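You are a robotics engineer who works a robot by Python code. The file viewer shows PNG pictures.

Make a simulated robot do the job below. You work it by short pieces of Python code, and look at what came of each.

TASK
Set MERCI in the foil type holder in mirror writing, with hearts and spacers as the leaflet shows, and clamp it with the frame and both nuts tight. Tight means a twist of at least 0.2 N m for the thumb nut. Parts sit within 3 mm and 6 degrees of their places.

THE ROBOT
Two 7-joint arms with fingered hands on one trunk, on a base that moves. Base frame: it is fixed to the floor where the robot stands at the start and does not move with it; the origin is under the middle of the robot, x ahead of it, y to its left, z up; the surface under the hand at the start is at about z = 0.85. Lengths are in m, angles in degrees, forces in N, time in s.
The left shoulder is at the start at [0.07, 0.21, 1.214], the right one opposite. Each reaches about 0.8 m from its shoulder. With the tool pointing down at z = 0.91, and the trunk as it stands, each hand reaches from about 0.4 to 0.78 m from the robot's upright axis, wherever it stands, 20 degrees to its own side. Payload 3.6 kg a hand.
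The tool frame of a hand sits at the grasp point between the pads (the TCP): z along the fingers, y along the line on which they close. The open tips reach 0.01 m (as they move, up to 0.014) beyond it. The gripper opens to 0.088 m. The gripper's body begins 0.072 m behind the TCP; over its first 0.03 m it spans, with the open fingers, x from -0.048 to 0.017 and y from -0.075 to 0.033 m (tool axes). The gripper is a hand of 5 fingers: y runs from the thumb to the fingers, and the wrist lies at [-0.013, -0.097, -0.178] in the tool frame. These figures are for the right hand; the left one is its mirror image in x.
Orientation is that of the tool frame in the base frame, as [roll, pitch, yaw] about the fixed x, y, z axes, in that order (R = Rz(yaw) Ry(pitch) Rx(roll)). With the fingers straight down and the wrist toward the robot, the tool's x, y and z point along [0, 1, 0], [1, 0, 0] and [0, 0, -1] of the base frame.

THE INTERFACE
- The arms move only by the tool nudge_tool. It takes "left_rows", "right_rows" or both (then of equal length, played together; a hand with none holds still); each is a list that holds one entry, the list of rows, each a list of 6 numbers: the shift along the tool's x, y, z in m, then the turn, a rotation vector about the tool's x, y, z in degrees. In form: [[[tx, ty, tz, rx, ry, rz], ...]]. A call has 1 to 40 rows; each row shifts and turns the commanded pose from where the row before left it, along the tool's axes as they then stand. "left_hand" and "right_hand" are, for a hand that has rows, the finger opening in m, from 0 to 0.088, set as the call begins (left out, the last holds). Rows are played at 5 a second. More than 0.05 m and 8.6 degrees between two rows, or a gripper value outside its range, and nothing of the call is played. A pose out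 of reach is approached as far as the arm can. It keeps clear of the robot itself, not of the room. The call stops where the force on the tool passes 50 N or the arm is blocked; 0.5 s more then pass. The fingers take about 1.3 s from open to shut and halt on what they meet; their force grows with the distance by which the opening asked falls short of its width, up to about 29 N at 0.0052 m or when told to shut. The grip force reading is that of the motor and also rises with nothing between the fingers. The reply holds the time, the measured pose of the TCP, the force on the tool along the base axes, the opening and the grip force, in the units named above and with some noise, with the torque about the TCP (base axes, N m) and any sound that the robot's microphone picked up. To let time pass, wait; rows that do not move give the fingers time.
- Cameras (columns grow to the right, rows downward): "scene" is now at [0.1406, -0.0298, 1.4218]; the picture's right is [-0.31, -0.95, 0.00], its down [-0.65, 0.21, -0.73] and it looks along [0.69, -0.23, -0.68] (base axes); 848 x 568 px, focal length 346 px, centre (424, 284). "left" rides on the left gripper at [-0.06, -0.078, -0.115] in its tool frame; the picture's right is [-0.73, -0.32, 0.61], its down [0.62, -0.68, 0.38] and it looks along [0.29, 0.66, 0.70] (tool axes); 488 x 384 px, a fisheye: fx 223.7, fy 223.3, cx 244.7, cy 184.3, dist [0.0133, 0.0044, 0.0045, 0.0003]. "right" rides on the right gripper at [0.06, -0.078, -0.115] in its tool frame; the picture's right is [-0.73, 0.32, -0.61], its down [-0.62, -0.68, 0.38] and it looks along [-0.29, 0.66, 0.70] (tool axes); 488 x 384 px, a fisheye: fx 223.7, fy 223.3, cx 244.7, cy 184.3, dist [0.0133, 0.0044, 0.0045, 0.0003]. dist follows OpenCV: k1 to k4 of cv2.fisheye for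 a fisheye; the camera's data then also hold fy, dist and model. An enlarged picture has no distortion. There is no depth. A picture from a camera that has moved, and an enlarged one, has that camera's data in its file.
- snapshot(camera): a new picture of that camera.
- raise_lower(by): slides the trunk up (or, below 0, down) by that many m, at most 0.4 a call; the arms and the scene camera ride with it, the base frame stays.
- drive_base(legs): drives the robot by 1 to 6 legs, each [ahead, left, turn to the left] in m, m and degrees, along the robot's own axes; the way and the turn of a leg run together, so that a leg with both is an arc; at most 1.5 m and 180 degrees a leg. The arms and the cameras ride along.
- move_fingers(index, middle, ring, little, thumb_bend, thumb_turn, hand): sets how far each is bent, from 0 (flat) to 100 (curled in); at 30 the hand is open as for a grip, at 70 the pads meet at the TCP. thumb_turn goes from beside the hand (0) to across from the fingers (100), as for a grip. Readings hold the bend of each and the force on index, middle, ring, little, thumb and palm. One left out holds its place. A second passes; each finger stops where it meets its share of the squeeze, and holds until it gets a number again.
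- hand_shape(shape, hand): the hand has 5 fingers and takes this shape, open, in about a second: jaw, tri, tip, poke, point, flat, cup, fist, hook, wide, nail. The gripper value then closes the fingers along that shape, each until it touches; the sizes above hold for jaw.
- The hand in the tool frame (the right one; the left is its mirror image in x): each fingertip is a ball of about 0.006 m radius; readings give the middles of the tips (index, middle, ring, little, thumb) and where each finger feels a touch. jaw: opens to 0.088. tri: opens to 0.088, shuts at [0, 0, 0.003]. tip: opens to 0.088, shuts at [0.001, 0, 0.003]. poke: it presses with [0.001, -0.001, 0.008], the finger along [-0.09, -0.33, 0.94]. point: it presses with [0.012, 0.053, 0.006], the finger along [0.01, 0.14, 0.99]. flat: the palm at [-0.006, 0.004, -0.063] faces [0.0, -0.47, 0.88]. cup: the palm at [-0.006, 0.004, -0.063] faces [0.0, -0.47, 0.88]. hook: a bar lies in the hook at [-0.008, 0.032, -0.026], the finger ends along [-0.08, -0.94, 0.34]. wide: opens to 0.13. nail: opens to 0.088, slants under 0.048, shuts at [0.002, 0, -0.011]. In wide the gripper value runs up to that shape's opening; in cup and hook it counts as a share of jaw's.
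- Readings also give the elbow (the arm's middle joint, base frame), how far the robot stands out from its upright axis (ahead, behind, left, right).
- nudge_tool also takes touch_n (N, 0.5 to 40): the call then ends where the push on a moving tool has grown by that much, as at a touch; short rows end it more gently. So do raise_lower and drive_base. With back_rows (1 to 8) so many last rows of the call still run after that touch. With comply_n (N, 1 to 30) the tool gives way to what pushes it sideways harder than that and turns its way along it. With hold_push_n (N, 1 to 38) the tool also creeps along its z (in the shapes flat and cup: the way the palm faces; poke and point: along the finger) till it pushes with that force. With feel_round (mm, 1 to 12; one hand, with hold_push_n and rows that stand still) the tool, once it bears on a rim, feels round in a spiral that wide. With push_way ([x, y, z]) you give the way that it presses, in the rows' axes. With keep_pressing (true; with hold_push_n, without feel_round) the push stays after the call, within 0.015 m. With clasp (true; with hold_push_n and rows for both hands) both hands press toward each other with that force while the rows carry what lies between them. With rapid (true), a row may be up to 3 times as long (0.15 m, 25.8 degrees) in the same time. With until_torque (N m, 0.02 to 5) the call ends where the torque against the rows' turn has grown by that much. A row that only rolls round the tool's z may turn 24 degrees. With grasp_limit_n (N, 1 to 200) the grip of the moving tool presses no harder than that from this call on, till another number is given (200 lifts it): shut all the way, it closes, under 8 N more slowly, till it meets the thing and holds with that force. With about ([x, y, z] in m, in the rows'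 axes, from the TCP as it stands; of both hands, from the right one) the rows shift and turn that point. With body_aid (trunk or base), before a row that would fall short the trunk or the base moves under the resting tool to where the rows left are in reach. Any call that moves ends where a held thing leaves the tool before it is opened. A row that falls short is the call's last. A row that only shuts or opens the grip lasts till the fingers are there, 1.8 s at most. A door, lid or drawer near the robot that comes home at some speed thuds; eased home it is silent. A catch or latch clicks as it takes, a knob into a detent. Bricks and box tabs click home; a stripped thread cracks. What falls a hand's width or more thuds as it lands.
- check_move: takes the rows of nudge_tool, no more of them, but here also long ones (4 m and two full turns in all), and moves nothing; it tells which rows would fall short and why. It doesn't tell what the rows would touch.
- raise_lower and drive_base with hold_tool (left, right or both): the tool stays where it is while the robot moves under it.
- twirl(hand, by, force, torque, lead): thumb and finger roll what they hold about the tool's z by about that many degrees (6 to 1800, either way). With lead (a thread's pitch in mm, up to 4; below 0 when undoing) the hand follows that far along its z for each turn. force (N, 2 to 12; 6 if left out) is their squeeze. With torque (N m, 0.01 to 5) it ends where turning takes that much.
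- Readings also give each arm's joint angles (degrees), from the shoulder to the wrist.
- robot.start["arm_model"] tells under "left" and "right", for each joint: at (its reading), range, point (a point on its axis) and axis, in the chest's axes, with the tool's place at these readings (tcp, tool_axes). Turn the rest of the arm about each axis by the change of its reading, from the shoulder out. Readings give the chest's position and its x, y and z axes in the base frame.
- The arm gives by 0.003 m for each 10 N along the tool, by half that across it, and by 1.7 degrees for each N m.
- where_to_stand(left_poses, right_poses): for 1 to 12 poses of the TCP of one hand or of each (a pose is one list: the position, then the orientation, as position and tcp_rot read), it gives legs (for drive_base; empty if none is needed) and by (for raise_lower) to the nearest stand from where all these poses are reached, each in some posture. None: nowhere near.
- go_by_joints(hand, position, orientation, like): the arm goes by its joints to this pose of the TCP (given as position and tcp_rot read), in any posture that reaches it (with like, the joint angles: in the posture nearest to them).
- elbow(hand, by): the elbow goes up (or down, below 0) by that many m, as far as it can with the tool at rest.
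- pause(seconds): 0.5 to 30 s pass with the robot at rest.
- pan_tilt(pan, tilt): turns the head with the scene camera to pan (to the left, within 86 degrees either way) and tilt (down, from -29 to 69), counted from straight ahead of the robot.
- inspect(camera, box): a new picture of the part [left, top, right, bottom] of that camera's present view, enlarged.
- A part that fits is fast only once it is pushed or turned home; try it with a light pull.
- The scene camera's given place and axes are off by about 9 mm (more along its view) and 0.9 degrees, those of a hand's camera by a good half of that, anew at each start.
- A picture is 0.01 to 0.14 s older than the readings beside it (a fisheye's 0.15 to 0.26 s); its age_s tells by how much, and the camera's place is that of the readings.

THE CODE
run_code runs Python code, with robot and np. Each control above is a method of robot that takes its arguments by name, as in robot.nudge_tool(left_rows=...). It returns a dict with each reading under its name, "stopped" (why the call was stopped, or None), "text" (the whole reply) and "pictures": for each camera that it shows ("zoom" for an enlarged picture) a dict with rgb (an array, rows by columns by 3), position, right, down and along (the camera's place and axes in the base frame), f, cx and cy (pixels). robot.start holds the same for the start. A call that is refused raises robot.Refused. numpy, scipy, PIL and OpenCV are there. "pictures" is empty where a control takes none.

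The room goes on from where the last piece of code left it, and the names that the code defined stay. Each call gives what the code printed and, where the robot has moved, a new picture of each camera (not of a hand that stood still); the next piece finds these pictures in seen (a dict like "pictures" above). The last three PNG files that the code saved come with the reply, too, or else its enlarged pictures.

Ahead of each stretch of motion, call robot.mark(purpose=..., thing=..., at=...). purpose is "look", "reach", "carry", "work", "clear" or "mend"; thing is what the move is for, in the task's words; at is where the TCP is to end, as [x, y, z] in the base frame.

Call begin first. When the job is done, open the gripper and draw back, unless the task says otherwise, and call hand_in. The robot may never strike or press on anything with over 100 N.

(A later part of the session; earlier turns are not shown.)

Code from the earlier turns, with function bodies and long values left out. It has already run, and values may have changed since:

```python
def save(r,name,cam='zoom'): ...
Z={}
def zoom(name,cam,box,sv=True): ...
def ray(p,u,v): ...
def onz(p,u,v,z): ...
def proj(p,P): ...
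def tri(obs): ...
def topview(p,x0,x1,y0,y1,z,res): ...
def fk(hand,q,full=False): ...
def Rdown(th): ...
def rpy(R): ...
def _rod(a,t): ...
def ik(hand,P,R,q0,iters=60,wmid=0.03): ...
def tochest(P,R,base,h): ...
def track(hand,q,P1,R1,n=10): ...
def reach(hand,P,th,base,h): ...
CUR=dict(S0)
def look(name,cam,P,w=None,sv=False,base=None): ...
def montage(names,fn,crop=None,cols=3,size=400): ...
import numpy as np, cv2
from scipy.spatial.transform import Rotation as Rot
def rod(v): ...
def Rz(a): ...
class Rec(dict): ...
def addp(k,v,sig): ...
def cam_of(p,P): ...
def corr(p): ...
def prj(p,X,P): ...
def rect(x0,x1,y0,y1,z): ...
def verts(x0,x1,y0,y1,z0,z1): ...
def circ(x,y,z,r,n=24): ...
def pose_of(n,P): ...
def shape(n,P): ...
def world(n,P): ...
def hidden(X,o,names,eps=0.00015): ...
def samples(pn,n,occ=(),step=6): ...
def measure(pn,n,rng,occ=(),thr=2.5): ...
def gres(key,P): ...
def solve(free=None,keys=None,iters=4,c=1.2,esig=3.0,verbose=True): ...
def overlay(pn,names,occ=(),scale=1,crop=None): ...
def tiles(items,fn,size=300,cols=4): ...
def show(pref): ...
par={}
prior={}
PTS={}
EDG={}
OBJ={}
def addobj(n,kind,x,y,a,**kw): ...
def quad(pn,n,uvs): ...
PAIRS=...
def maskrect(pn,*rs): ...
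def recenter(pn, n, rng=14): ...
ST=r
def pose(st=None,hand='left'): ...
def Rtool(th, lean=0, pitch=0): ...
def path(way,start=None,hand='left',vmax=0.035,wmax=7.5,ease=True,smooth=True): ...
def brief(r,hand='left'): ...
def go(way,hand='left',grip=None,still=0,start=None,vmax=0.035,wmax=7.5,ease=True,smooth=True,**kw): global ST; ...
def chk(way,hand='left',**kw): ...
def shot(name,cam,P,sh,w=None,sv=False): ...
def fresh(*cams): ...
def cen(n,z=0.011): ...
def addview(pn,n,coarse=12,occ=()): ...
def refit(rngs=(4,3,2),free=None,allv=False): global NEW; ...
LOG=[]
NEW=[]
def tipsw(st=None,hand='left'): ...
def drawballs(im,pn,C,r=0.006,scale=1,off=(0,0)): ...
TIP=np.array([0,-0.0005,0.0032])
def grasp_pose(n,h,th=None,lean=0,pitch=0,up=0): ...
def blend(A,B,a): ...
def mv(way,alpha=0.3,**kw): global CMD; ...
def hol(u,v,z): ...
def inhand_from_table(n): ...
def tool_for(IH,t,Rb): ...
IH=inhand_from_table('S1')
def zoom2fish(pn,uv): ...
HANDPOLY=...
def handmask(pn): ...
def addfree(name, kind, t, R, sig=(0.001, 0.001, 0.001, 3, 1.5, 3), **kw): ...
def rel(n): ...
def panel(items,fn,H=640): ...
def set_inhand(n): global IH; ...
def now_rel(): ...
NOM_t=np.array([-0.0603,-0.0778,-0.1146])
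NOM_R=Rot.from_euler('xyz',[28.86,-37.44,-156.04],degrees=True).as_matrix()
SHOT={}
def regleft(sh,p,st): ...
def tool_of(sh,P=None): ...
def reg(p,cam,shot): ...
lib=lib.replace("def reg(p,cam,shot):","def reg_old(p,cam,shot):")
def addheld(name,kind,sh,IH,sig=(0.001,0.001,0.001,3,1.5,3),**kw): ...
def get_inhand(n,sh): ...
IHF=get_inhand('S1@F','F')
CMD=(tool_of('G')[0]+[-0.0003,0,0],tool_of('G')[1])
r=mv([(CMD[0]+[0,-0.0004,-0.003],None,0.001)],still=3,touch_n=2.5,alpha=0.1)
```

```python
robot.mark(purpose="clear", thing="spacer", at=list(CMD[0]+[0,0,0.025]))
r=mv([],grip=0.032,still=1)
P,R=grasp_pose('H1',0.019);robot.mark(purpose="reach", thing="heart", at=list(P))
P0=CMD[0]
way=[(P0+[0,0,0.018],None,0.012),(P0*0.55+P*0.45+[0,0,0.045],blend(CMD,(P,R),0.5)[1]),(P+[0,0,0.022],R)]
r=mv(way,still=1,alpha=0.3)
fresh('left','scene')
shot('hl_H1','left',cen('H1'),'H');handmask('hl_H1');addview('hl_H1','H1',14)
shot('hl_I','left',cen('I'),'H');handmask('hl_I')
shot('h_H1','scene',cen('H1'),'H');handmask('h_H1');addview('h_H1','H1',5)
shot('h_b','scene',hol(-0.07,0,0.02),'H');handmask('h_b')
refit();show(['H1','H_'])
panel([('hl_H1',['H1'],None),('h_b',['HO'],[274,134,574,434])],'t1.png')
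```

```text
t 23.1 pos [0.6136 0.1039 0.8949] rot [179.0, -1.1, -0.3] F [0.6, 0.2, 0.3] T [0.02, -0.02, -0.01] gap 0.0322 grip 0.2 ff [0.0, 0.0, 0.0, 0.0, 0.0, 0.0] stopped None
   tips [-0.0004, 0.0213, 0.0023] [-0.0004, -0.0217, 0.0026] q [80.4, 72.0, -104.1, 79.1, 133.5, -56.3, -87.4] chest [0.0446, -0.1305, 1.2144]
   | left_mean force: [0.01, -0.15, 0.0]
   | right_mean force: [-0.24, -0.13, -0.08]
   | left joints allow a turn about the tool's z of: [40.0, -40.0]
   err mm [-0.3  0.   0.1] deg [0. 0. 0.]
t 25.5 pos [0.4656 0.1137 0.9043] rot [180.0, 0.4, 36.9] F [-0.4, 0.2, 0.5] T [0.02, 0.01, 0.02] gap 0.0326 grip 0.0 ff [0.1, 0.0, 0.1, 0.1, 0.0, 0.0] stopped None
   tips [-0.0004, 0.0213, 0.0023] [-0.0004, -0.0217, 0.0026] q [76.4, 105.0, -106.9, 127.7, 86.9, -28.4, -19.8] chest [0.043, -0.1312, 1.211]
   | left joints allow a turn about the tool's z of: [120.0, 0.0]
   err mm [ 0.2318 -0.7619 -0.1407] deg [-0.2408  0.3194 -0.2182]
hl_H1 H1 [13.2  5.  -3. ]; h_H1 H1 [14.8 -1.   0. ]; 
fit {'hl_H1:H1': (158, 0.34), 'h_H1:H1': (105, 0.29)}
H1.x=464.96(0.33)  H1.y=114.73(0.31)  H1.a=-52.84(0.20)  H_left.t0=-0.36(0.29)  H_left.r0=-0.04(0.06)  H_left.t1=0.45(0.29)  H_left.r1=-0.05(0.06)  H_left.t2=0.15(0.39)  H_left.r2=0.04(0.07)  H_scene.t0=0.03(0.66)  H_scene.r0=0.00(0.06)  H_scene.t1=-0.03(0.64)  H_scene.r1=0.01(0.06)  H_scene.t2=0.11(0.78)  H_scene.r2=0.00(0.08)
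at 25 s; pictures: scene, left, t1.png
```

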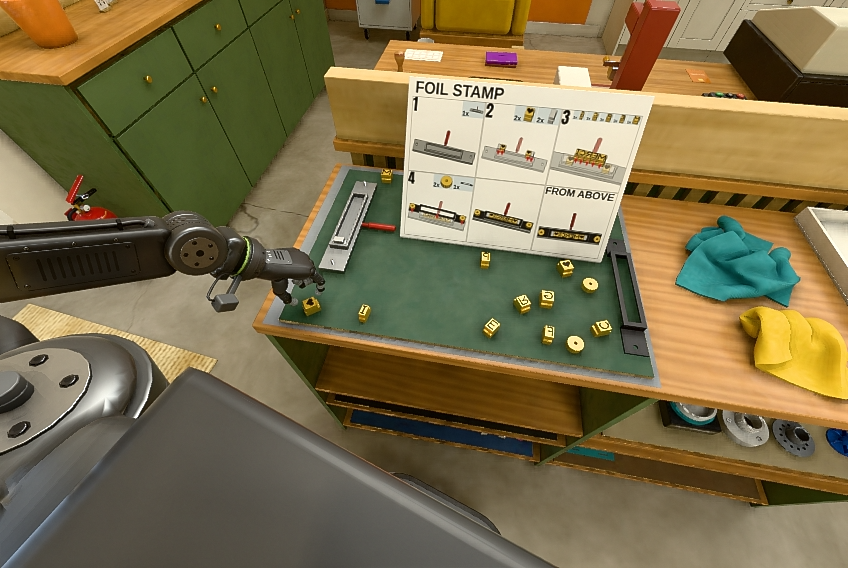

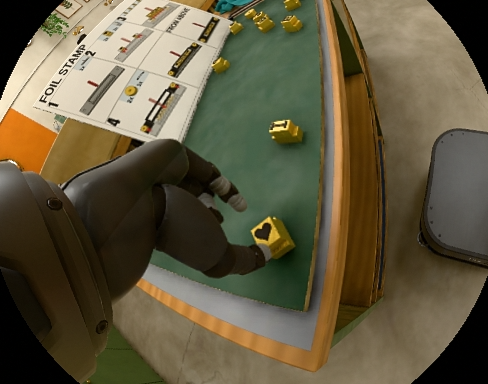

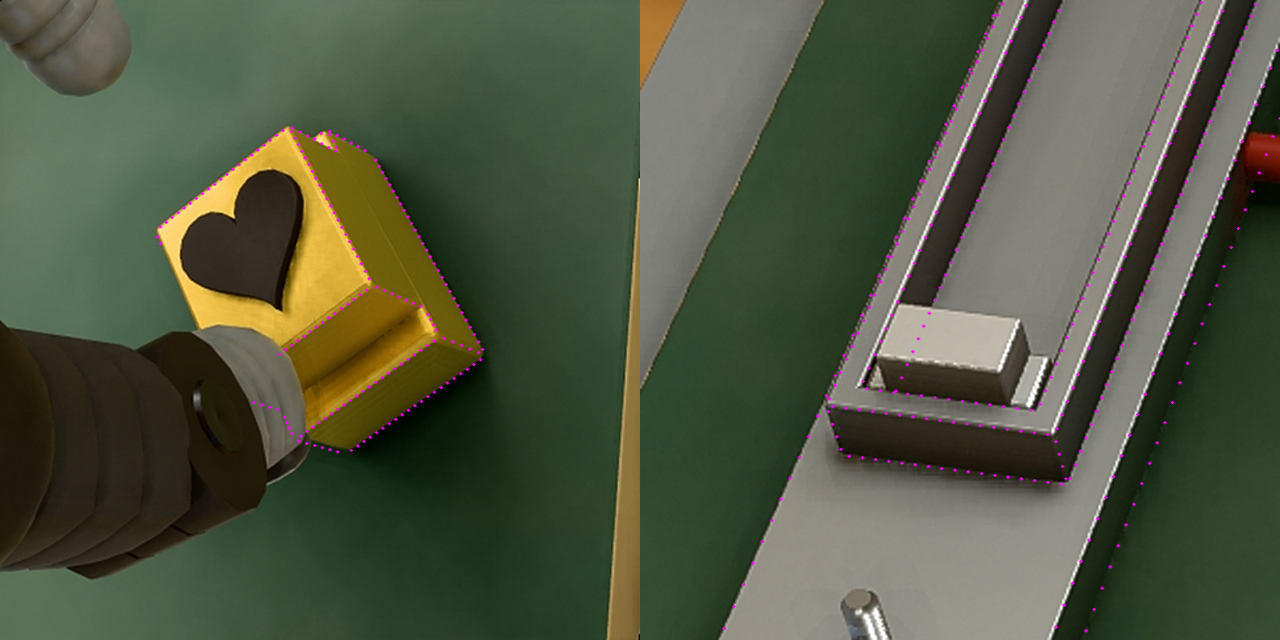

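```python
POLY_C=HANDPOLY
th2=zoom2fish('dl_tips',np.array([(0,130),(130,190),(200,220),(250,310),(250,380),(272,448),(300,466),(415,480),(470,472),(532,482),(575,528),(581,602),(522,648),(362,715),(200,731)])/1.6)
ix2=zoom2fish('dl_tips',np.array([(100,130),(205,155),(262,208),(298,258),(350,270),(402,226),(348,128),(303,58),(233,0)])/1.6)
POLY_O=[np.vstack([th2,[[200,274],[160,256],[135,285],[112,305],[108,384],[0,384],[0,160],[60,180]]]),np.vstack([ix2,[[200,154],[183,137],[155,137],[100,160],[50,185],[160,200]]]),POLY_C[2]]
_hm=handmask
def handmask(pn):
    global HANDPOLY
    HANDPOLY=POLY_O if ST['left_finger_gap']>0.026 else POLY_C
    _hm(pn)
handmask('hl_H1')
# placed parts are tied to the holder
def addplaced(name,w,u):
    OBJ[name]=dict(kind='block',w=w,parent=lambda P:(lambda tR:(tR[0]+tR[1]@np.array([0,0,P['h.hf']]),tR[1]))(pose_of('HO',P)))
    for k,v,s in zip(['x','y','z','rx','ry','a'],[u,0,0,0,0,-90],[0.001,0.0005,0.0001,0.2,0.2,1]): addp(name+'.'+k,v,s)
addplaced('S1p','S',-0.0716);PLACED=['S1p']
addview('h_b','HO',3,occ=PLACED);addview('h_b','S1p',3,occ=['HO']);NEW.append(('hl_H1','H1'));refit();print(rel('S1p'))
def sync(sh,a=0.6):
    global CMD
    CMD=blend(CMD,tool_of(sh),a)
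def pick(n,h,lean=0,pitch=0,th=None,force=12):
    global IH
    P,R=grasp_pose(n,h,th,lean,pitch)
    mv([(P,R,0.008)],still=1,touch_n=4,alpha=0.15)
    if ST['stopped']: raise RuntimeError('touch')
    t,Rb=pose_of(n,par);IH=(CMD[1].T@(t-CMD[0]),CMD[1].T@Rb)
    mv([],grip=0.0,still=1,grasp_limit_n=force)
    print('   IH',IH[0]*1000,rpy(IH[1]))
sync('H',0.8)
pick('H1',0.0198)
Rb=Rz(par['HO.a']-90);uH1=-0.0776+0.012+0.010
Pt,Rt=tool_for(IH,hol(uH1+0.003,0,0.0335),Rb)
robot.mark(purpose="carry", thing="heart", at=list(tool_for(IH,hol(uH1,0,0.012),Rb)[0]))
P0=CMD[0]
way=[(P0+[0,0,0.02],None,0.015),(P0*0.55+Pt*0.45+[0,0,0.04],blend(CMD,(Pt,Rt),0.5)[1]),(Pt+[-0.008,0,0.012],Rt),(Pt,Rt,0.012)]
r=mv(way,still=1)
def survey(sh,w,u_far=0.08,extra=(),sig=(0.001,0.001,0.001,3,1.5,3),scene=True,placed=None):
    global IH
    fresh('left','scene');regleft(sh,CUR['left'],ST);n=w+'@'+sh
    addheld(n,'block',sh,IH,w=w,sig=sig);s=sh+'_'
    shot(s+'lb','left',cen(n,0.005),sh);shot(s+'ln','left',hol(-0.10,0,0.015),sh);shot(s+'lf','left',hol(u_far,0,0.02),sh);shot(s+'sb','scene',cen(n,0.0),sh)
    for a in ['lb','ln','lf','sb']: handmask(s+a)
    for a in ['ln','lf']+(['sb'] if scene else []): addview(s+a,'HO',12 if a[0]=='l' else 4,occ=[n]+PLACED)
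    for m in extra: shot(s+'l'+m,'left',cen(m),sh);handmask(s+'l'+m);addview(s+'l'+m,m,12)
    loc=lambda k:k.startswith(sh+'_') or k.startswith(n) or k.startswith('HO.') or any(k.startswith(p+'.') for p in PLACED)
    refit(free=loc)
    addview(s+'lb','HO',2,occ=[n]+PLACED);addview(s+'lb',n,10,occ=['HO']+PLACED)
    if scene: addview(s+'sb',n,4,occ=['HO']+PLACED)
    for p in (placed or []):
        for a in ['lb']+(['sb'] if scene else []): addview(s+a,p,2,occ=['HO',n]+[q for q in PLACED if q!=p])
    refit(rngs=(6,4,3,2),free=loc)
    IH=get_inhand(n,sh);print('IH',IH[0]*1000,rpy(IH[1]));print('held',rel(n));print('tool-CMD',(tool_of(sh)[0]-CMD[0])*1000,'tool-read',(tool_of(sh)[0]-pose()[0])*1000)
    for p in (placed or []): print(p,rel(p))
    panel([(s+'lb',[n,'HO']+PLACED,None),(s+'sb',[n,'HO']+PLACED,[274,134,574,434])],'t1.png')
survey('I','H',extra=['I'],placed=['S1p'])
```

```text
h_b HO [13.8  0.   0. ]; h_b S1p [11.1 -1.  -1. ]; 
fit {'h_b:HO': (617, 0.24), 'h_b:S1p': (40, 0.33), 'hl_H1:H1': (151, 0.36)}
(array([-71.3123,   0.3635,  12.1769]), array([  0.0065,   0.0174, -90.0153]))
t 27.0 pos [0.4645 0.1157 0.8843] rot [-179.7, -0.2, 37.4] F [-0.2, 0.0, -0.9] T [0.02, 0.02, 0.0] gap 0.0326 grip 0.1 ff [0.1, 0.0, 0.0, 0.0, 0.0, 0.0] stopped None
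   tips [-0.0004, 0.0213, 0.0023] [-0.0004, -0.0217, 0.0026] q [74.5, 102.8, -109.3, 126.3, 81.6, -24.4, -16.1] chest [0.0429, -0.1312, 1.211]
   | left joints allow a turn about the tool's z of: [0.0, 0.0]
   err mm [-0.761   1.3747  1.1616] deg [0.3598 0.0225 0.2537]
t 28.9 pos [0.4644 0.1156 0.884 ] rot [-179.7, -0.1, 37.4] F [-1.2, -0.1, -0.1] T [-0.03, 0.03, 0.01] gap 0.017 grip 12.2 ff [10.6, 0.0, 0.0, 0.0, 11.0, 0.1] stopped None
   tips [-0.0009, 0.0128, 0.0025] [0.0002, -0.0146, 0.002] q [74.5, 102.7, -109.3, 126.2, 81.6, -24.4, -16.0] chest [0.0428, -0.1312, 1.211]
   | left_mean force: [-0.02, 0.04, 0.01]
   | left_touch: [[-0.0014, 0.0107, 0.0034], -, -, -, [0.0, -0.0107, 0.0013]]
   | right_mean force: [-0.1, 0.2, 0.06]
   | left joints allow a turn about the tool's z of: [0.0, 0.0]
   err mm [-0.7468  1.0685  0.6874] deg [0.2453 0.0987 0.2154]
   IH [-0.0455 -0.2485 23.1744] [179.9701   0.0451  90.038 ]
t 30.8 pos [0.5751 0.1064 0.937 ] rot [-179.9, 0.3, 11.2] F [-1.0, -1.5, 0.8] T [0.08, -0.11, 0.05] gap 0.0022 grip 0.2 ff [0.1, 0.0, 0.1, 0.0, 0.1, 0.0] stopped stopped in row 8 (left hand): the held thing left the tool; the commanded pose is now the measured one
   tips [-0.001, 0.0068, 0.0041] [0.0001, -0.0082, 0.0033] q [86.2, 84.1, -103.8, 97.6, 121.9, -51.6, -64.7] chest [0.0433, -0.1301, 1.2145]
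   | left joints allow a turn about the tool's z of: [60.0, -110.0]
   | stopped in row 8 (left hand): the held thing left the tool; the commanded pose is now the measured one
   err mm [-60.0042   4.015   20.1874] deg [ 0.0254  0.3341 12.1824]
I_ln HO [ 2.2 11.   8. ]; I_lf HO [2.5 3.  5. ]; I_sb HO [13.9 -3.   1. ]; I_lI I [ 1.9 10.   1. ]; 
fit {'I_ln:HO': (38, 0.59), 'I_lf:HO': (62, 0.72), 'I_sb:HO': (474, 0.27), 'I_lI:I': (15, 0.42)}
I_lb HO [ 2.8  2.  -2. ]; I_lb H@I [  3.5  10.  -10. ]; I_sb H@I [2.4 4.  0. ]; I_lb S1p [2.3 1.  2. ]; I_sb S1p [ 9.5 -1.   0. ]; 
fit {'I_lb:HO': (15, 0.56), 'I_lb:H@I': (30, 0.45), 'I_sb:H@I': (12, 0.35), 'I_sb:S1p': (21, 0.18)}
IH [-0.794   0.1127 23.3572] [-179.2296    0.0966   88.7126]
held (array([-113.4969,    2.1358,   53.7731]), array([ -0.4779,  -0.0859, -76.3961]))
tool-CMD [ 0.0019 -0.2613  0.2645] tool-read [ 0.0019 -0.2613  0.2645]
S1p (array([-71.294 ,   0.4554,  12.1784]), array([  0.0068,   0.0236, -89.9762]))
at 31 s; pictures: scene, left, t1.png
```

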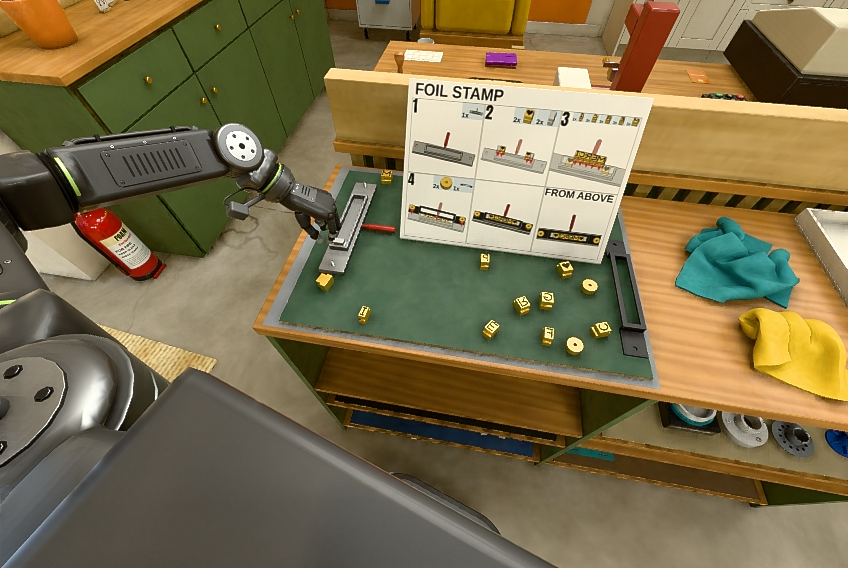

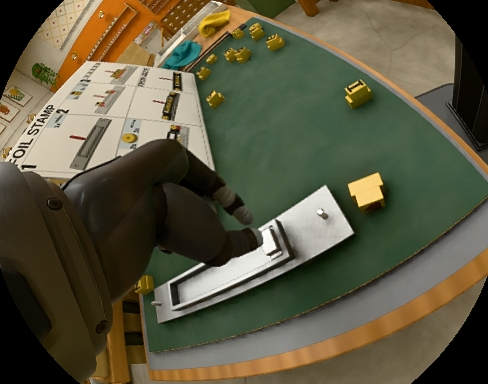

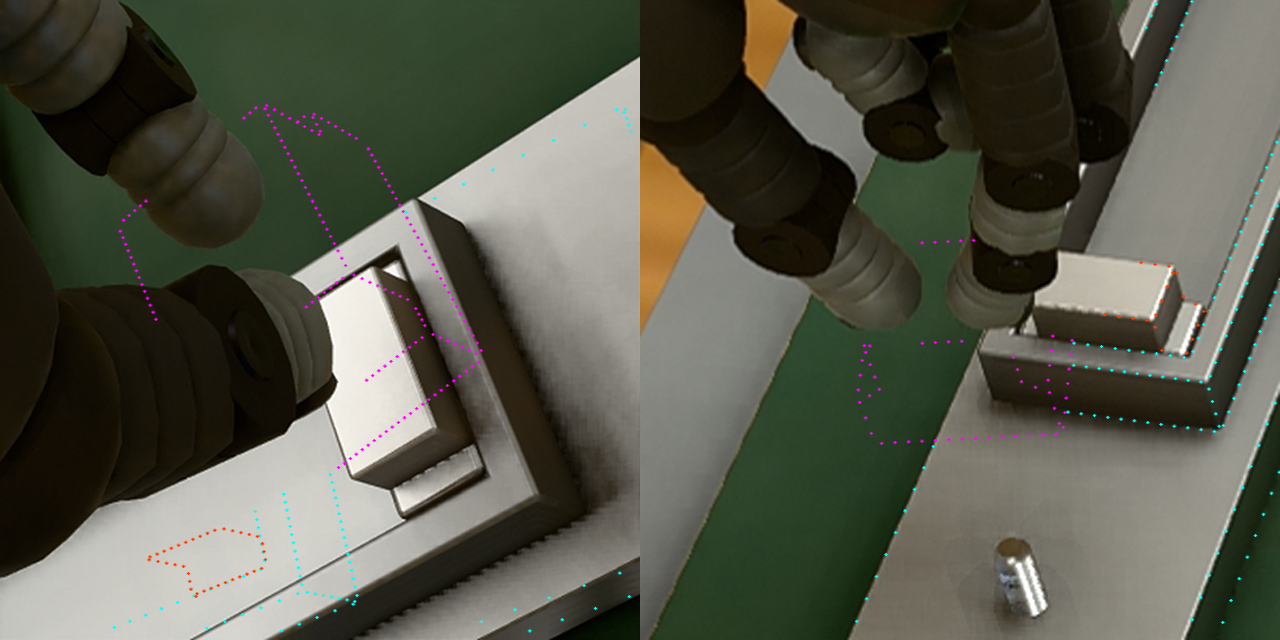

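```python
def dropshot(pref):
    global PAIRS
    for D in (PTS,EDG):
        for k in [k for k in D if k[0].startswith(pref)]: D.pop(k)
    PAIRS=[k for k in PAIRS if not k[0].startswith(pref)]
dropshot('I_');solve(iters=2)
r=robot.pause(seconds=0.5);ST=r;brief(r);CMD=pose()
fresh('left','scene')
print(CUR['left']['position'],CMD[0]+CMD[1]@NOM_t)
p=corr(dict(CUR['scene'],cam='scene',shot='H_scene'));X=onz(p,324,282,0.87);print(X)
shot('J_l','left',X,'J');shot('J_s','scene',X,'J')
panel([('J_l',[],None),('J_s',[],[274,134,574,434])],'t1.png')
```

```text
n 16504 median|r| 0.26
t 31.3 pos [0.5746 0.1075 0.9353] rot [-179.8, 0.4, 12.0] F [0.5, 0.5, -0.1] T [-0.01, -0.03, 0.01] gap 0.0 grip 12.4 ff [0.1, 0.0, 0.1, 0.1, 0.0, 0.1] stopped None
   tips [-0.002, 0.0034, 0.0029] [0.0013, -0.0028, 0.0025] q [86.2, 84.7, -104.0, 98.4, 121.4, -50.9, -63.6] chest [0.045, -0.1302, 1.2145]
   | left_mean force: [-0.32, -0.35, 0.52]
   | right_mean force: [0.12, 0.0, -0.3]
[0.4997 0.171  1.05  ] [0.5003 0.1708 1.0506]
[0.5248 0.1097 0.87  ]
at 31 s; pictures: scene, t1.png
```

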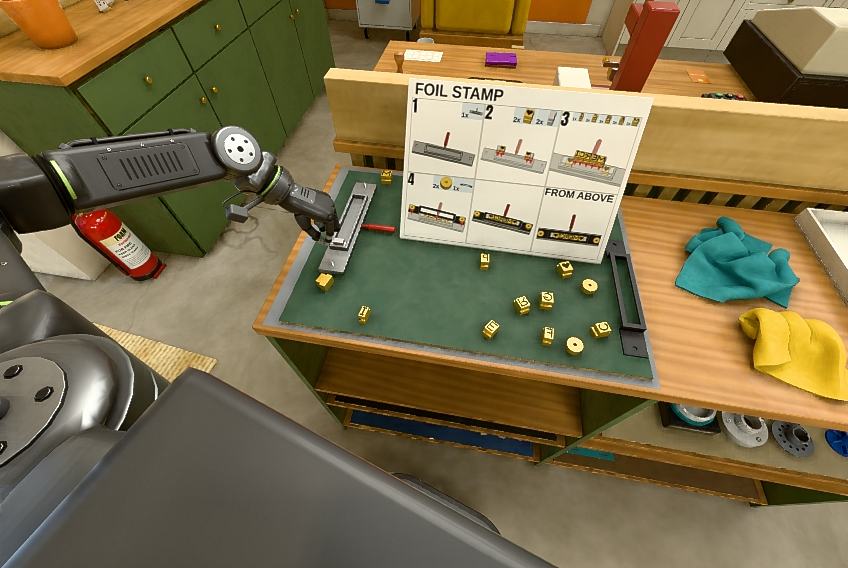

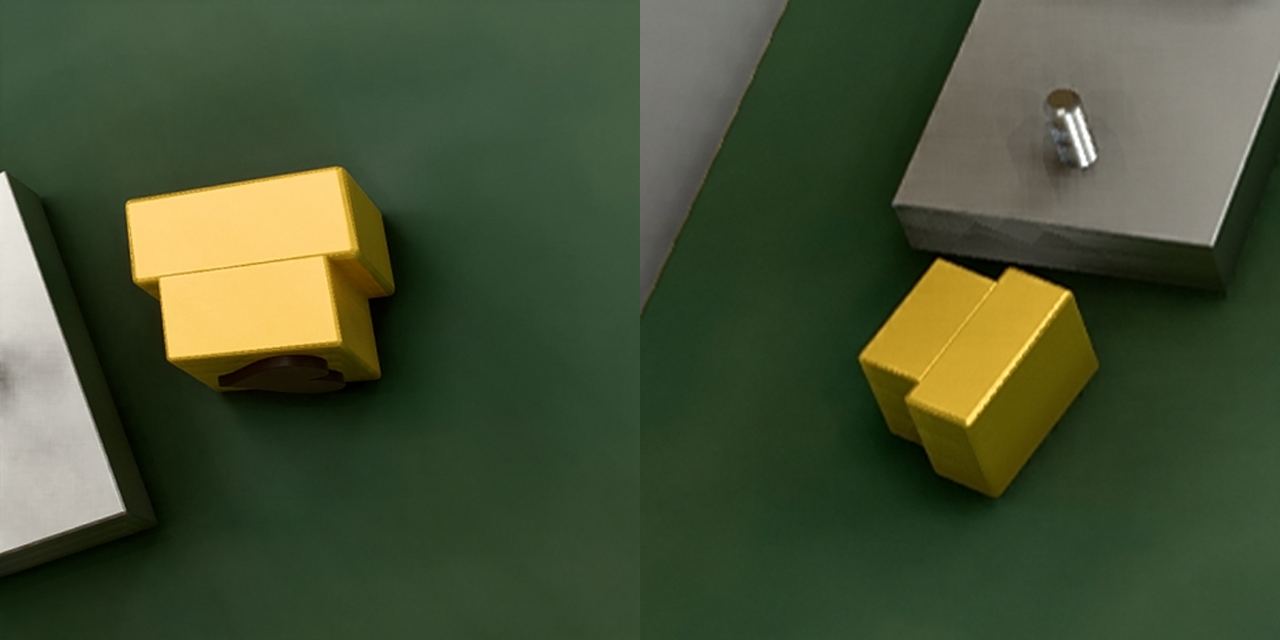

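```python
def addlying(name,w,x,y,a):
    def par_(P,name=name,w=w):
        t=np.radians(P[name+'.A']);up=np.array([np.cos(t),np.sin(t),0]);Y=np.array([0,0,1.]);d=np.cross(up,Y)
        return np.array([P[name+'.X'],P[name+'.Y'],P['z0']+P['w.'+w]/2+0.00015]),np.stack([up,Y,d],1)
    OBJ[name]=dict(kind='block',w=w,parent=par_)
    for k in ['x','y','z']: addp(name+'.'+k,0,0.00005)
    for k in ['rx','ry','a']: addp(name+'.'+k,0,0.05)
    addp(name+'.X',x,0.02);addp(name+'.Y',y,0.02);addp(name+'.A',a,20)
addlying('HL','H',0.523,0.10,168)
k=488/640
PTS[('J_l','HL')]=dict(pp=(339*k,345*k),mp=(167*k,359*k),pm=(380*k,378*k))
k=300/640
PTS[('J_s','HL')]=dict(pp=((860-640)*k+274,357*k+134),mp=((939-640)*k+274,259*k+134))
loc=lambda a:a.startswith('J_') or a.startswith('HL')
solve(free=lambda a:a.startswith('HL'))
shot('J_ln','left',hol(-0.10,0,0.015),'J');handmask('J_ln');handmask('J_s');shot('J_lI','left',cen('I'),'J')
NEW+=[('J_l','HL'),('J_s','HL')];PAIRS+=NEW[:]
addview('J_ln','HO',12,occ=PLACED);addview('J_s','HO',4,occ=PLACED+['HL']);addview('J_lI','I',12)
refit(rngs=(6,4,3,2),free=loc);show(['HL','J_']);print(pose_of('HL',par), hol(-0.135,0,0))
panel([('J_l',['HL','HO'],None),('J_s',['HL','HO'],[274,134,574,434])],'t1.png',H=480)
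def reach2(P,R,base,h,q=None):
    q=np.array(q if q is not None else ST['left_joint angles']);Pc,Rc=tochest(P,R,base,h);q,e=track('left',q,Pc,Rc,8);q,e=ik('left',Pc,Rc,q,60);return q.round(),round(e*1000)
B0=(0.0417,-0.1308,-17)
for lean in (-30,-35,-40):
    for base,h in [(B0,0),(B0,-0.08),((0.095,-0.13,-17),0)]:
        print(lean,base,h,reach2(hol(-0.052,0,0.05),Rtool(-91,lean),base,h))
for th in (-95,-70,-45):
    print(th,reach2([0.5,0.08,0.873],Rtool(th,58),B0,0),reach2([0.5,0.08,0.873],Rtool(th,58),(0.095,-0.13,-17),0),reach2([0.5,0.08,0.873],Rtool(th+90,0),B0,0))
```

```text
n 16514 median|r| 0.26
J_ln HO [12.6 -3.   7. ]; J_s HO [13.4 -1.   0. ]; J_lI I [14.8 -3.   7. ]; 
fit {'J_l:HL': (159, 0.36), 'J_s:HL': (85, 0.46), 'J_ln:HO': (213, 0.36), 'J_s:HO': (223, 0.27), 'J_lI:I': (118, 0.21)}
J_left.t0=-0.27(0.21)  J_left.r0=0.12(0.05)  J_left.t1=-1.02(0.23)  J_left.r1=0.02(0.06)  J_left.t2=-0.89(0.16)  J_left.r2=0.01(0.04)  J_scene.t0=0.04(0.63)  J_scene.r0=-0.01(0.05)  J_scene.t1=-0.12(0.62)  J_scene.r1=0.02(0.05)  J_scene.t2=0.04(0.73)  J_scene.r2=0.03(0.07)  HL.x=-0.00(0.05)  HL.y=-0.01(0.05)  HL.z=-0.00(0.05)  HL.rx=0.00(0.05)  HL.ry=-0.00(0.05)  HL.a=-0.00(0.05)  HL.X=522.56(0.11)  HL.Y=98.51(0.10)  HL.A=163645.20(341.08)
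(array([0.5226, 0.0985, 0.8702]), array([[-0.9595, -0.    ,  0.2816],
       [ 0.2816,  0.    ,  0.9595],
       [-0.    ,  1.    , -0.    ]])) [0.5527 0.1041 0.8601]
-30 (0.0417, -0.1308, -17) 0 (array([  93.,   49., -136.,   50.,  162.,  -79.,  -86.]), 30)
-30 (0.0417, -0.1308, -17) -0.08 (array([ 110.,   53., -145.,   60.,  162.,  -79.,  -80.]), 36)
-30 (0.095, -0.13, -17) 0 (array([  97.,   54., -140.,   60.,  162.,  -79.,  -86.]), 7)
-35 (0.0417, -0.1308, -17) 0 (array([  93.,   49., -137.,   51.,  162.,  -79.,  -84.]), 43)
-35 (0.0417, -0.1308, -17) -0.08 (array([ 110.,   53., -145.,   61.,  162.,  -79.,  -78.]), 49)
-35 (0.095, -0.13, -17) 0 (array([  97.,   54., -141.,   61.,  162.,  -79.,  -83.]), 20)
-40 (0.0417, -0.1308, -17) 0 (array([  93.,   50., -137.,   52.,  162.,  -79.,  -81.]), 56)
-40 (0.0417, -0.1308, -17) -0.08 (array([ 110.,   53., -145.,   62.,  162.,  -79.,  -75.]), 61)
-40 (0.095, -0.13, -17) 0 (array([  97.,   54., -141.,   61.,  162.,  -79.,  -81.]), 32)
-95 (array([  69.,   95., -125.,  123.,   87.,   24.,  -96.]), 0) (array([  83.,  102., -145.,  130.,   84.,   24., -102.]), 0) (array([  79.,   87., -117.,  134.,   19.,  -54.,   88.]), 0)
-70 (array([  82.,   84., -145.,  133.,  -48.,  -56.,   54.]), 0) (array([  73.,   86., -145.,  138.,  -55.,  -63.,   53.]), 0) (array([  77.,   79., -116.,  134.,   22.,  -77.,  112.]), 0)
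-45 (array([  6.,  71., -60., 135., -31., -79.,  36.]), 0) (array([-22.,  65., -40., 140., -42., -79.,  30.]), 0) (array([ 105.,   63., -145.,  129.,   41.,  -79.,  142.]), 14)
at 31 s; pictures: t1.png
```

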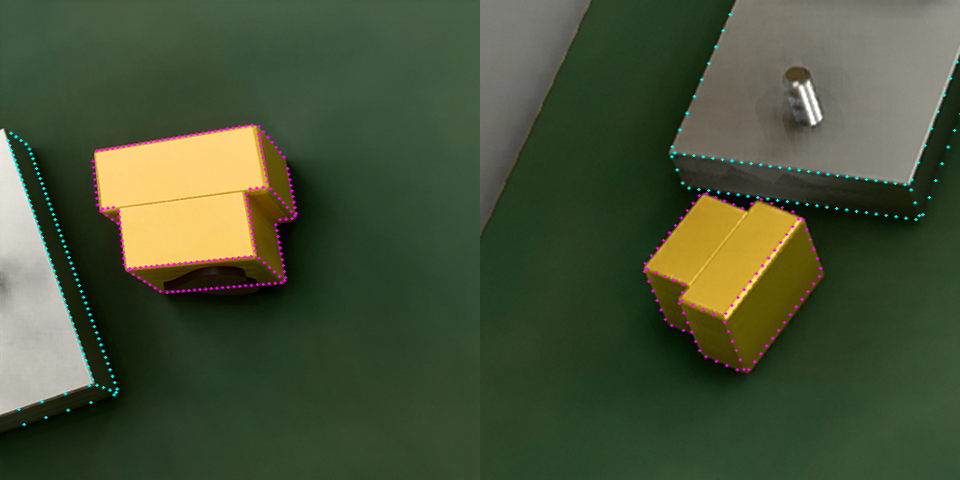

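```python
B1=(0.095,-0.13,-17)
for lean in (-15,-20,-25):
    for base,h in [(B0,0),(B0,0.06),((0.07,-0.13,-17),0),((0.07,-0.13,-17),0.05),(B1,0),(B1,0.05)]:
        print(lean,base,h,reach2(hol(-0.052,0,0.055),Rtool(-91,lean),base,h),reach2([0.468,0.09,0.873],Rtool(-100,90+lean),base,h))
print(reach2([0.475,0.09,0.875],Rtool(-10),B0,0))
```

```text
-15 (0.0417, -0.1308, -17) 0 (array([  83.,   57., -107.,   53.,  141.,  -79.,  -86.]), 0) (array([ 122.,  145., -145.,  121.,  128.,  -41., -170.]), 56)
-15 (0.0417, -0.1308, -17) 0.06 (array([  73.,   51., -104.,   43.,  142.,  -78.,  -92.]), 0) (array([  98.,  112., -145.,  127.,  144.,   -6., -170.]), 99)
-15 (0.07, -0.13, -17) 0 (array([  82.,   64., -104.,   66.,  137.,  -75.,  -81.]), 0) (array([ 117.,  145., -145.,  125.,  128.,  -38., -170.]), 52)
-15 (0.07, -0.13, -17) 0.05 (array([  76.,   60., -105.,   59.,  140.,  -72.,  -87.]), 0) (array([ 101.,  124., -145.,  128.,  138.,  -16., -170.]), 93)
-15 (0.095, -0.13, -17) 0 (array([  82.,   69., -104.,   75.,  135.,  -72.,  -78.]), 0) (array([ 112.,  145., -145.,  128.,  129.,  -35., -170.]), 52)
-15 (0.095, -0.13, -17) 0.05 (array([  76.,   65., -106.,   69.,  138.,  -68.,  -85.]), 0) (array([ 115.,  145., -145.,  122.,  127.,  -42., -170.]), 85)
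-20 (0.0417, -0.1308, -17) 0 (array([  93.,   50., -135.,   49.,  162.,  -79.,  -92.]), 5) (array([ 105.,  123., -145.,  128.,  142.,  -15., -170.]), 49)
-20 (0.0417, -0.1308, -17) 0.06 (array([  81.,   46., -128.,   38.,  162.,  -79.,  -97.]), 6) (array([  97.,  109., -145.,  126.,  148.,   -5., -170.]), 87)
-20 (0.07, -0.13, -17) 0 (array([  86.,   59., -113.,   59.,  144.,  -79.,  -83.]), 0) (array([ 107.,  134., -145.,  129.,  136.,  -24., -170.]), 48)
-20 (0.07, -0.13, -17) 0.05 (array([  75.,   56., -105.,   52.,  142.,  -78.,  -87.]), 0) (array([  97.,  117., -145.,  128.,  143.,  -10., -170.]), 81)
-20 (0.095, -0.13, -17) 0 (array([  82.,   66., -105.,   69.,  137.,  -77.,  -78.]), 0) (array([ 111.,  145., -145.,  128.,  130.,  -35., -170.]), 44)
-20 (0.095, -0.13, -17) 0.05 (array([  76.,   61., -106.,   63.,  140.,  -74.,  -84.]), 0) (array([  97.,  124., -145.,  130.,  139.,  -15., -170.]), 82)
-25 (0.0417, -0.1308, -17) 0 (array([  94.,   50., -136.,   50.,  162.,  -79.,  -89.]), 18) (array([ 103.,  119., -145.,  128.,  147.,  -12., -170.]), 38)
-25 (0.0417, -0.1308, -17) 0.06 (array([  81.,   46., -129.,   39.,  162.,  -79.,  -94.]), 19) (array([  96.,  107., -145.,  125.,  151.,   -4., -170.]), 75)
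-25 (0.07, -0.13, -17) 0 (array([  96.,   52., -138.,   55.,  162.,  -79.,  -89.]), 5) (array([ 101.,  125., -145.,  130.,  142.,  -15., -170.]), 38)
-25 (0.07, -0.13, -17) 0.05 (array([  85.,   49., -132.,   47.,  162.,  -79.,  -93.]), 5) (array([  96.,  113., -145.,  128.,  147.,   -7., -170.]), 70)
-25 (0.095, -0.13, -17) 0 (array([  91.,   60., -123.,   63.,  149.,  -79.,  -82.]), 0) (array([ 101.,  132., -145.,  132.,  138.,  -20., -170.]), 38)
-25 (0.095, -0.13, -17) 0.05 (array([  77.,   57., -110.,   56.,  145.,  -79.,  -85.]), 0) (array([  94.,  118., -145.,  130.,  144.,  -10., -170.]), 71)
(array([  82.,   94., -123.,  137.,   16.,  -50.,   82.]), 0)
at 31 s; pictures: none, as the robot has not moved
```

```python
def chk_long(poses,start=None):
    p,R=start or CMD;rows=[]
    for a,b in poses:
        rows.append(list(np.r_[R.T@(np.array(a)-p),Rot.from_matrix(R.T@b).as_rotvec(degrees=True)]));p,R=np.array(a),b
    r=robot.check_move(left_rows=[rows]);print(r['text'].split('left fingertips')[0][:900])
tL,RL=pose_of('HL',par);cL=tL+RL@np.array([0,0,0.0113]);th1=par['HL.A']+90-360;print(cL,th1)
seq=[(cL+[0,0,0.04],Rtool(th1)),(cL+[0,0,0.005],Rtool(th1)),(cL+[0,0,0.04],Rtool(th1)),([0.52,-0.07,0.9],Rtool(-10)),([0.52,-0.07,0.875],Rtool(-10)),([0.52,-0.07,0.91],Rtool(-10)),
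     ([0.505,-0.07,0.9],Rtool(-100,45)),([0.515,-0.07,0.873],Rtool(-100,45)),([0.515,-0.07,0.89],Rtool(-100,45)),([0.515,-0.07,0.89],Rtool(-80,0)),([0.515,-0.07,0.88],Rtool(-60,-45)),([0.515,-0.07,0.88],Rtool(-60,0)),(hol(-0.052,0,0.055),Rtool(-91))]
chk_long(seq)
q=np.array(ST['left_joint angles'])
for P,R in seq:
    q,e=reach2(P,R,B0,0,q);print(q,e)
```

```text
[0.5257 0.1094 0.8702] -106.35479895973066
every row is in reach

[  83.   83. -105.   97.  127.  -63.  -91.] 0
[  79.   80. -107.   94.  128.  -59.  -96.] 0
[  83.   83. -105.   97.  127.  -63.  -91.] 0
[  74.   60. -102.  130.   28.  -74.   92.] 0
[  71.   58. -104.  128.   24.  -72.   93.] 0
[  75.   60. -102.  131.   30.  -75.   91.] 0
[  84.   73. -126.  132.  -10.  -25.   24.] 0
[  77.   70. -122.  127.  -18.  -23.   30.] 0
[  82.   72. -125.  129.  -12.  -23.   26.] 0
[ 109.   57. -143.  115.  100.  -16.  -22.] 0
[  78.   60. -115.   89.  158.  -44.  -48.] 0
[  98.   63. -132.  121.   47.  -25.   40.] 0
[  94.   66. -120.   73.  142.  -59.  -90.] 0
at 31 s; pictures: scene
```

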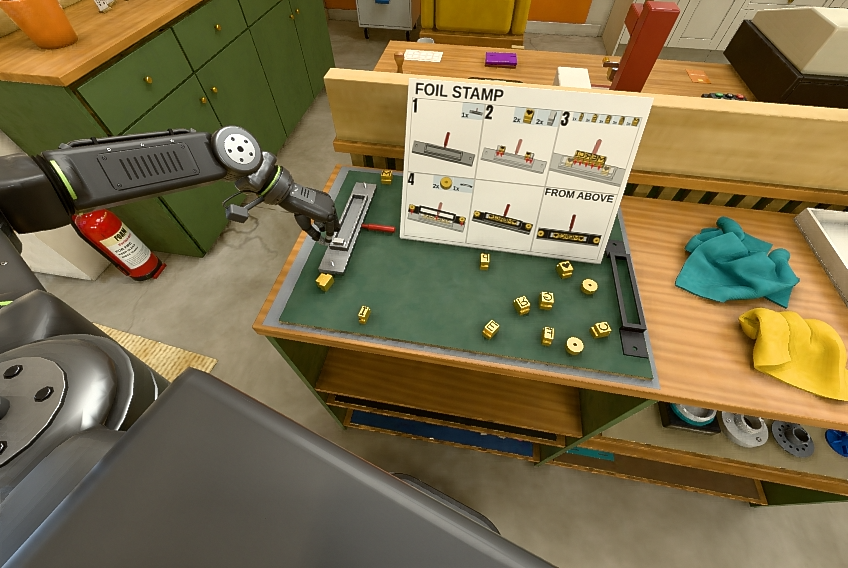

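```python
R1=Rtool(th1);P1=cL+[0,0,0.0015]-R1@TIP
robot.mark(purpose="mend", thing="heart", at=list(P1))
sync('J',0.7)
r=mv([(P1+[0.006,0,0.036],R1),(P1+[0,0,0.018],R1,0.012)],grip=0.037)
r=mv([(P1,R1,0.008)],touch_n=4,still=1,alpha=0.15)
assert not r['stopped']
r=mv([],grip=0.0,still=1,grasp_limit_n=10)
```

```text
t 33.3 pos [0.5243 0.1094 0.8927] rot [-179.8, -0.1, -16.3] F [-0.4, -0.2, -0.4] T [-0.04, 0.04, -0.02] gap 0.0367 grip 0.1 ff [0.1, 0.0, 0.0, 0.0, 0.0, 0.0] stopped None
   tips [0.0, 0.0236, 0.0032] [-0.0005, -0.0251, 0.0033] q [79.4, 81.9, -104.1, 96.5, 126.4, -60.8, -92.7] chest [0.0438, -0.1308, 1.2142]
   | left joints allow a turn about the tool's z of: [70.0, -50.0]
   err mm [-1.2999  0.5234 -0.1536] deg [ 0.1638 -0.1522  0.055 ]
t 34.9 pos [0.5247 0.1093 0.8752] rot [-179.8, -0.1, -16.2] F [0.5, 0.0, 0.1] T [0.0, -0.01, 0.02] gap 0.0367 grip 0.0 ff [0.1, 0.0, 0.1, 0.0, 0.0, 0.0] stopped None
   tips [0.0, 0.0236, 0.0032] [-0.0005, -0.0251, 0.0033] q [77.0, 80.4, -104.7, 94.6, 127.3, -58.7, -95.0] chest [0.0438, -0.1308, 1.2142]
   | left joints allow a turn about the tool's z of: [100.0, -50.0]
   err mm [-0.8999  0.4234  0.3464] deg [ 0.164 -0.152  0.155]
t 36.6 pos [0.5248 0.1091 0.8756] rot [-179.8, -0.1, -16.3] F [0.2, 0.5, 0.7] T [0.02, 0.01, -0.02] gap 0.02 grip 9.6 ff [8.7, 0.0, 0.1, 0.1, 9.0, 0.0] stopped None
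   tips [-0.0009, 0.0156, 0.003] [-0.0001, -0.0148, 0.002] q [77.0, 80.4, -104.6, 94.7, 127.3, -58.7, -94.9] chest [0.0439, -0.1308, 1.2142]
   | left_mean force: [-0.07, 0.14, -0.08]
   | left_touch: [[-0.0001, 0.0131, 0.0033], -, -, -, [-0.0004, -0.0109, 0.0023]]
   | right_mean force: [0.01, 0.05, -0.04]
   | left joints allow a turn about the tool's z of: [100.0, -50.0]
   err mm [-0.6649  0.1599  0.6945] deg [ 0.1392 -0.1294  0.0317]
at 37 s; pictures: scene, left
```

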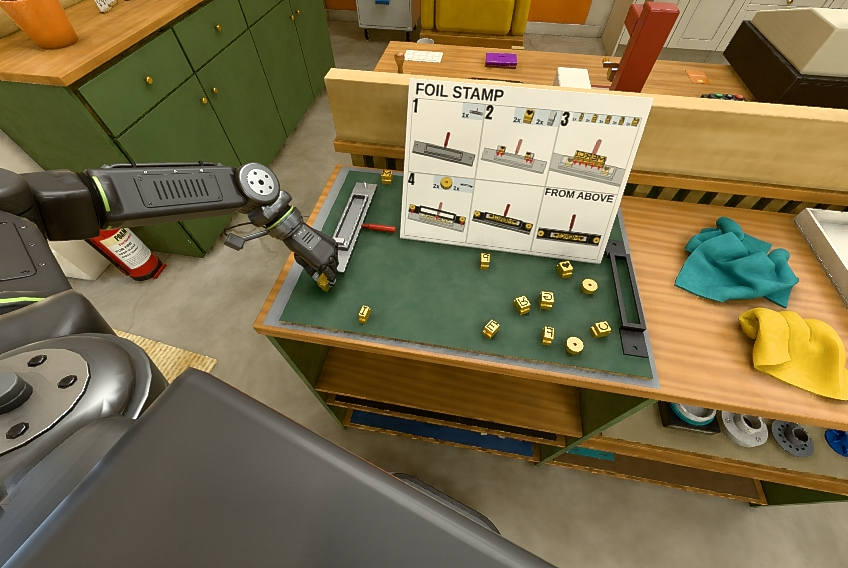

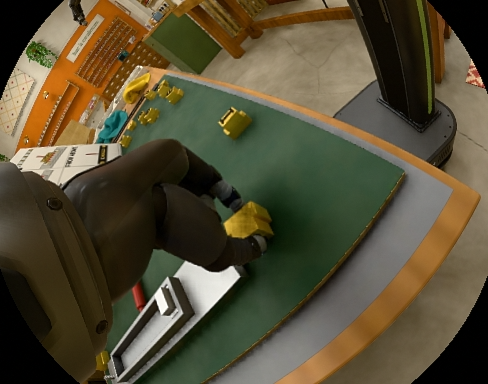

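```python
IHL=(CMD[1].T@(tL-CMD[0]),CMD[1].T@RL)
P0=CMD[0].copy();R2=Rtool(-14);P2=np.array([0.525,-0.07,P0[2]])
robot.mark(purpose="mend", thing="heart", at=list(P2))
r=mv([(P0+[-0.002,0,0.016],None,0.012),((P0+P2)/2+[0.005,0,0.032],Rtool(-60)),(P2+[0,0,0.012],R2),(P2+[0,0,0.004],R2,0.01)])
assert not r['stopped']
r=mv([(P2+[0,0,-0.001],R2,0.002)],touch_n=2.5,alpha=0.15)
t2=CMD[0]+CMD[1]@IHL[0];Rb2=CMD[1]@IHL[1];A2=np.degrees(np.arctan2(Rb2[1,0],Rb2[0,0]));print(t2,A2)
addlying('HL2','H',t2[0],t2[1],A2)
r=mv([],grip=0.036,still=1)
def lying_grasp(n,lean,zb=0.0172):
    t,Rb=pose_of(n,par);R=Rtool(par[n+'.A'],lean);return t+Rb@np.array([0,0.0008,zb])-R@TIP,R
Pg,Rg=lying_grasp('HL2',45)
robot.mark(purpose="mend", thing="heart", at=list(Pg))
P0=CMD[0].copy()
r=mv([(P0+[0,0,0.022],None,0.015),(Pg+[0,0,0.04],Rtool(-60,15)),(Pg+[0,0,0.024],Rg)],still=1)
fresh('left','scene')
shot('K_l','left',cen('HL2'),'K');shot('K_s','scene',cen('HL2'),'K');shot('K_lP','left',cen('P'),'K');shot('K_lR','left',cen('R'),'K');shot('K_sI','scene',cen('E'),'K')
for a in ['K_l','K_s','K_lP','K_lR','K_sI']: handmask(a)
panel([('K_l',['HL2'],None),('K_s',['HL2'],[274,134,574,434])],'t1.png',H=480)
```

```text
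t 40.3 pos [ 0.5246 -0.0706  0.8804] rot [179.9, 0.2, 76.0] F [0.7, -0.7, -1.0] T [0.02, 0.01, -0.04] gap 0.0204 grip 10.6 ff [9.2, 0.0, 0.1, 0.0, 9.3, 0.0] stopped None
   tips [-0.0009, 0.0156, 0.003] [-0.0001, -0.0148, 0.002] q [66.7, 60.4, -97.2, 127.7, 25.1, -69.3, 86.2] chest [0.0443, -0.1298, 1.215]
   | left_touch: [[-0.0002, 0.0131, 0.0021], -, -, -, [0.0002, -0.011, 0.0027]]
   | left joints allow a turn about the tool's z of: [50.0, -10.0]
   err mm [-0.4    -0.6     1.4945] deg [-0.2183 -0.0486  0.0002]
t 42.0 pos [ 0.525  -0.0699  0.8745] rot [-180.0, 0.1, 76.0] F [0.1, 0.2, 0.7] T [0.0, 0.01, -0.02] gap 0.02 grip 10.0 ff [8.7, 0.0, 0.0, 0.1, 8.9, 0.1] stopped stopped in row 4 (left hand): the force on the tool changed by as much as was asked; the commanded pose now lies on the row's line, as far along as the tool got
   tips [-0.0009, 0.0156, 0.003] [-0.0011, -0.0149, 0.0021] q [66.2, 60.3, -97.3, 127.1, 24.6, -68.8, 86.1] chest [0.0441, -0.1299, 1.2149]
   | left_touch: [[-0.0015, 0.0126, 0.003], -, -, -, [-0.0012, -0.0122, 0.002]]
   | left joints allow a turn about the tool's z of: [50.0, -80.0]
   | stopped in row 4 (left hand): the force on the tool changed by as much as was asked; the commanded pose now lies on the row's line, as far along as the tool got
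   err mm [0.     0.1    0.5945] deg [-0.097   0.0242  0.    ]
[ 0.5355 -0.0724  0.8698] -104.02327614656332
t 43.7 pos [ 0.5254 -0.0695  0.8757] rot [-180.0, 0.1, 76.0] F [-0.3, -1.1, -0.7] T [0.01, 0.01, -0.01] gap 0.036 grip 0.1 ff [0.0, 0.0, 0.1, 0.0, 0.0, 0.0] stopped None
   tips [-0.0006, 0.0238, 0.0031] [0.0001, -0.0249, 0.0032] q [66.1, 60.2, -97.3, 127.1, 24.4, -68.9, 86.2] chest [0.0441, -0.1299, 1.215]
   | left_mean force: [-0.28, -0.03, 0.26]
   | right_mean force: [0.07, 0.26, 0.01]
   | left joints allow a turn about the tool's z of: [50.0, -80.0]
   err mm [0.4 0.4 1.2] deg [0. 0. 0.]
t 47.4 pos [ 0.5164 -0.0682  0.8986] rot [-179.5, -45.3, -14.3] F [0.1, 0.2, 0.0] T [0.01, 0.0, -0.03] gap 0.036 grip 0.2 ff [0.1, 0.0, 0.1, 0.0, 0.1, 0.1] stopped None
   tips [-0.0006, 0.0238, 0.0031] [0.0001, -0.0249, 0.0032] q [71.6, 75.3, -110.1, 128.7, 5.4, -17.8, 4.4] chest [0.0434, -0.1322, 1.2133]
   | left joints allow a turn about the tool's z of: [150.0, -170.0]
   err mm [-0.1324 -0.0416  1.3716] deg [ 0.2685 -0.3772  0.0778]
at 47 s; pictures: scene, left, t1.png
```

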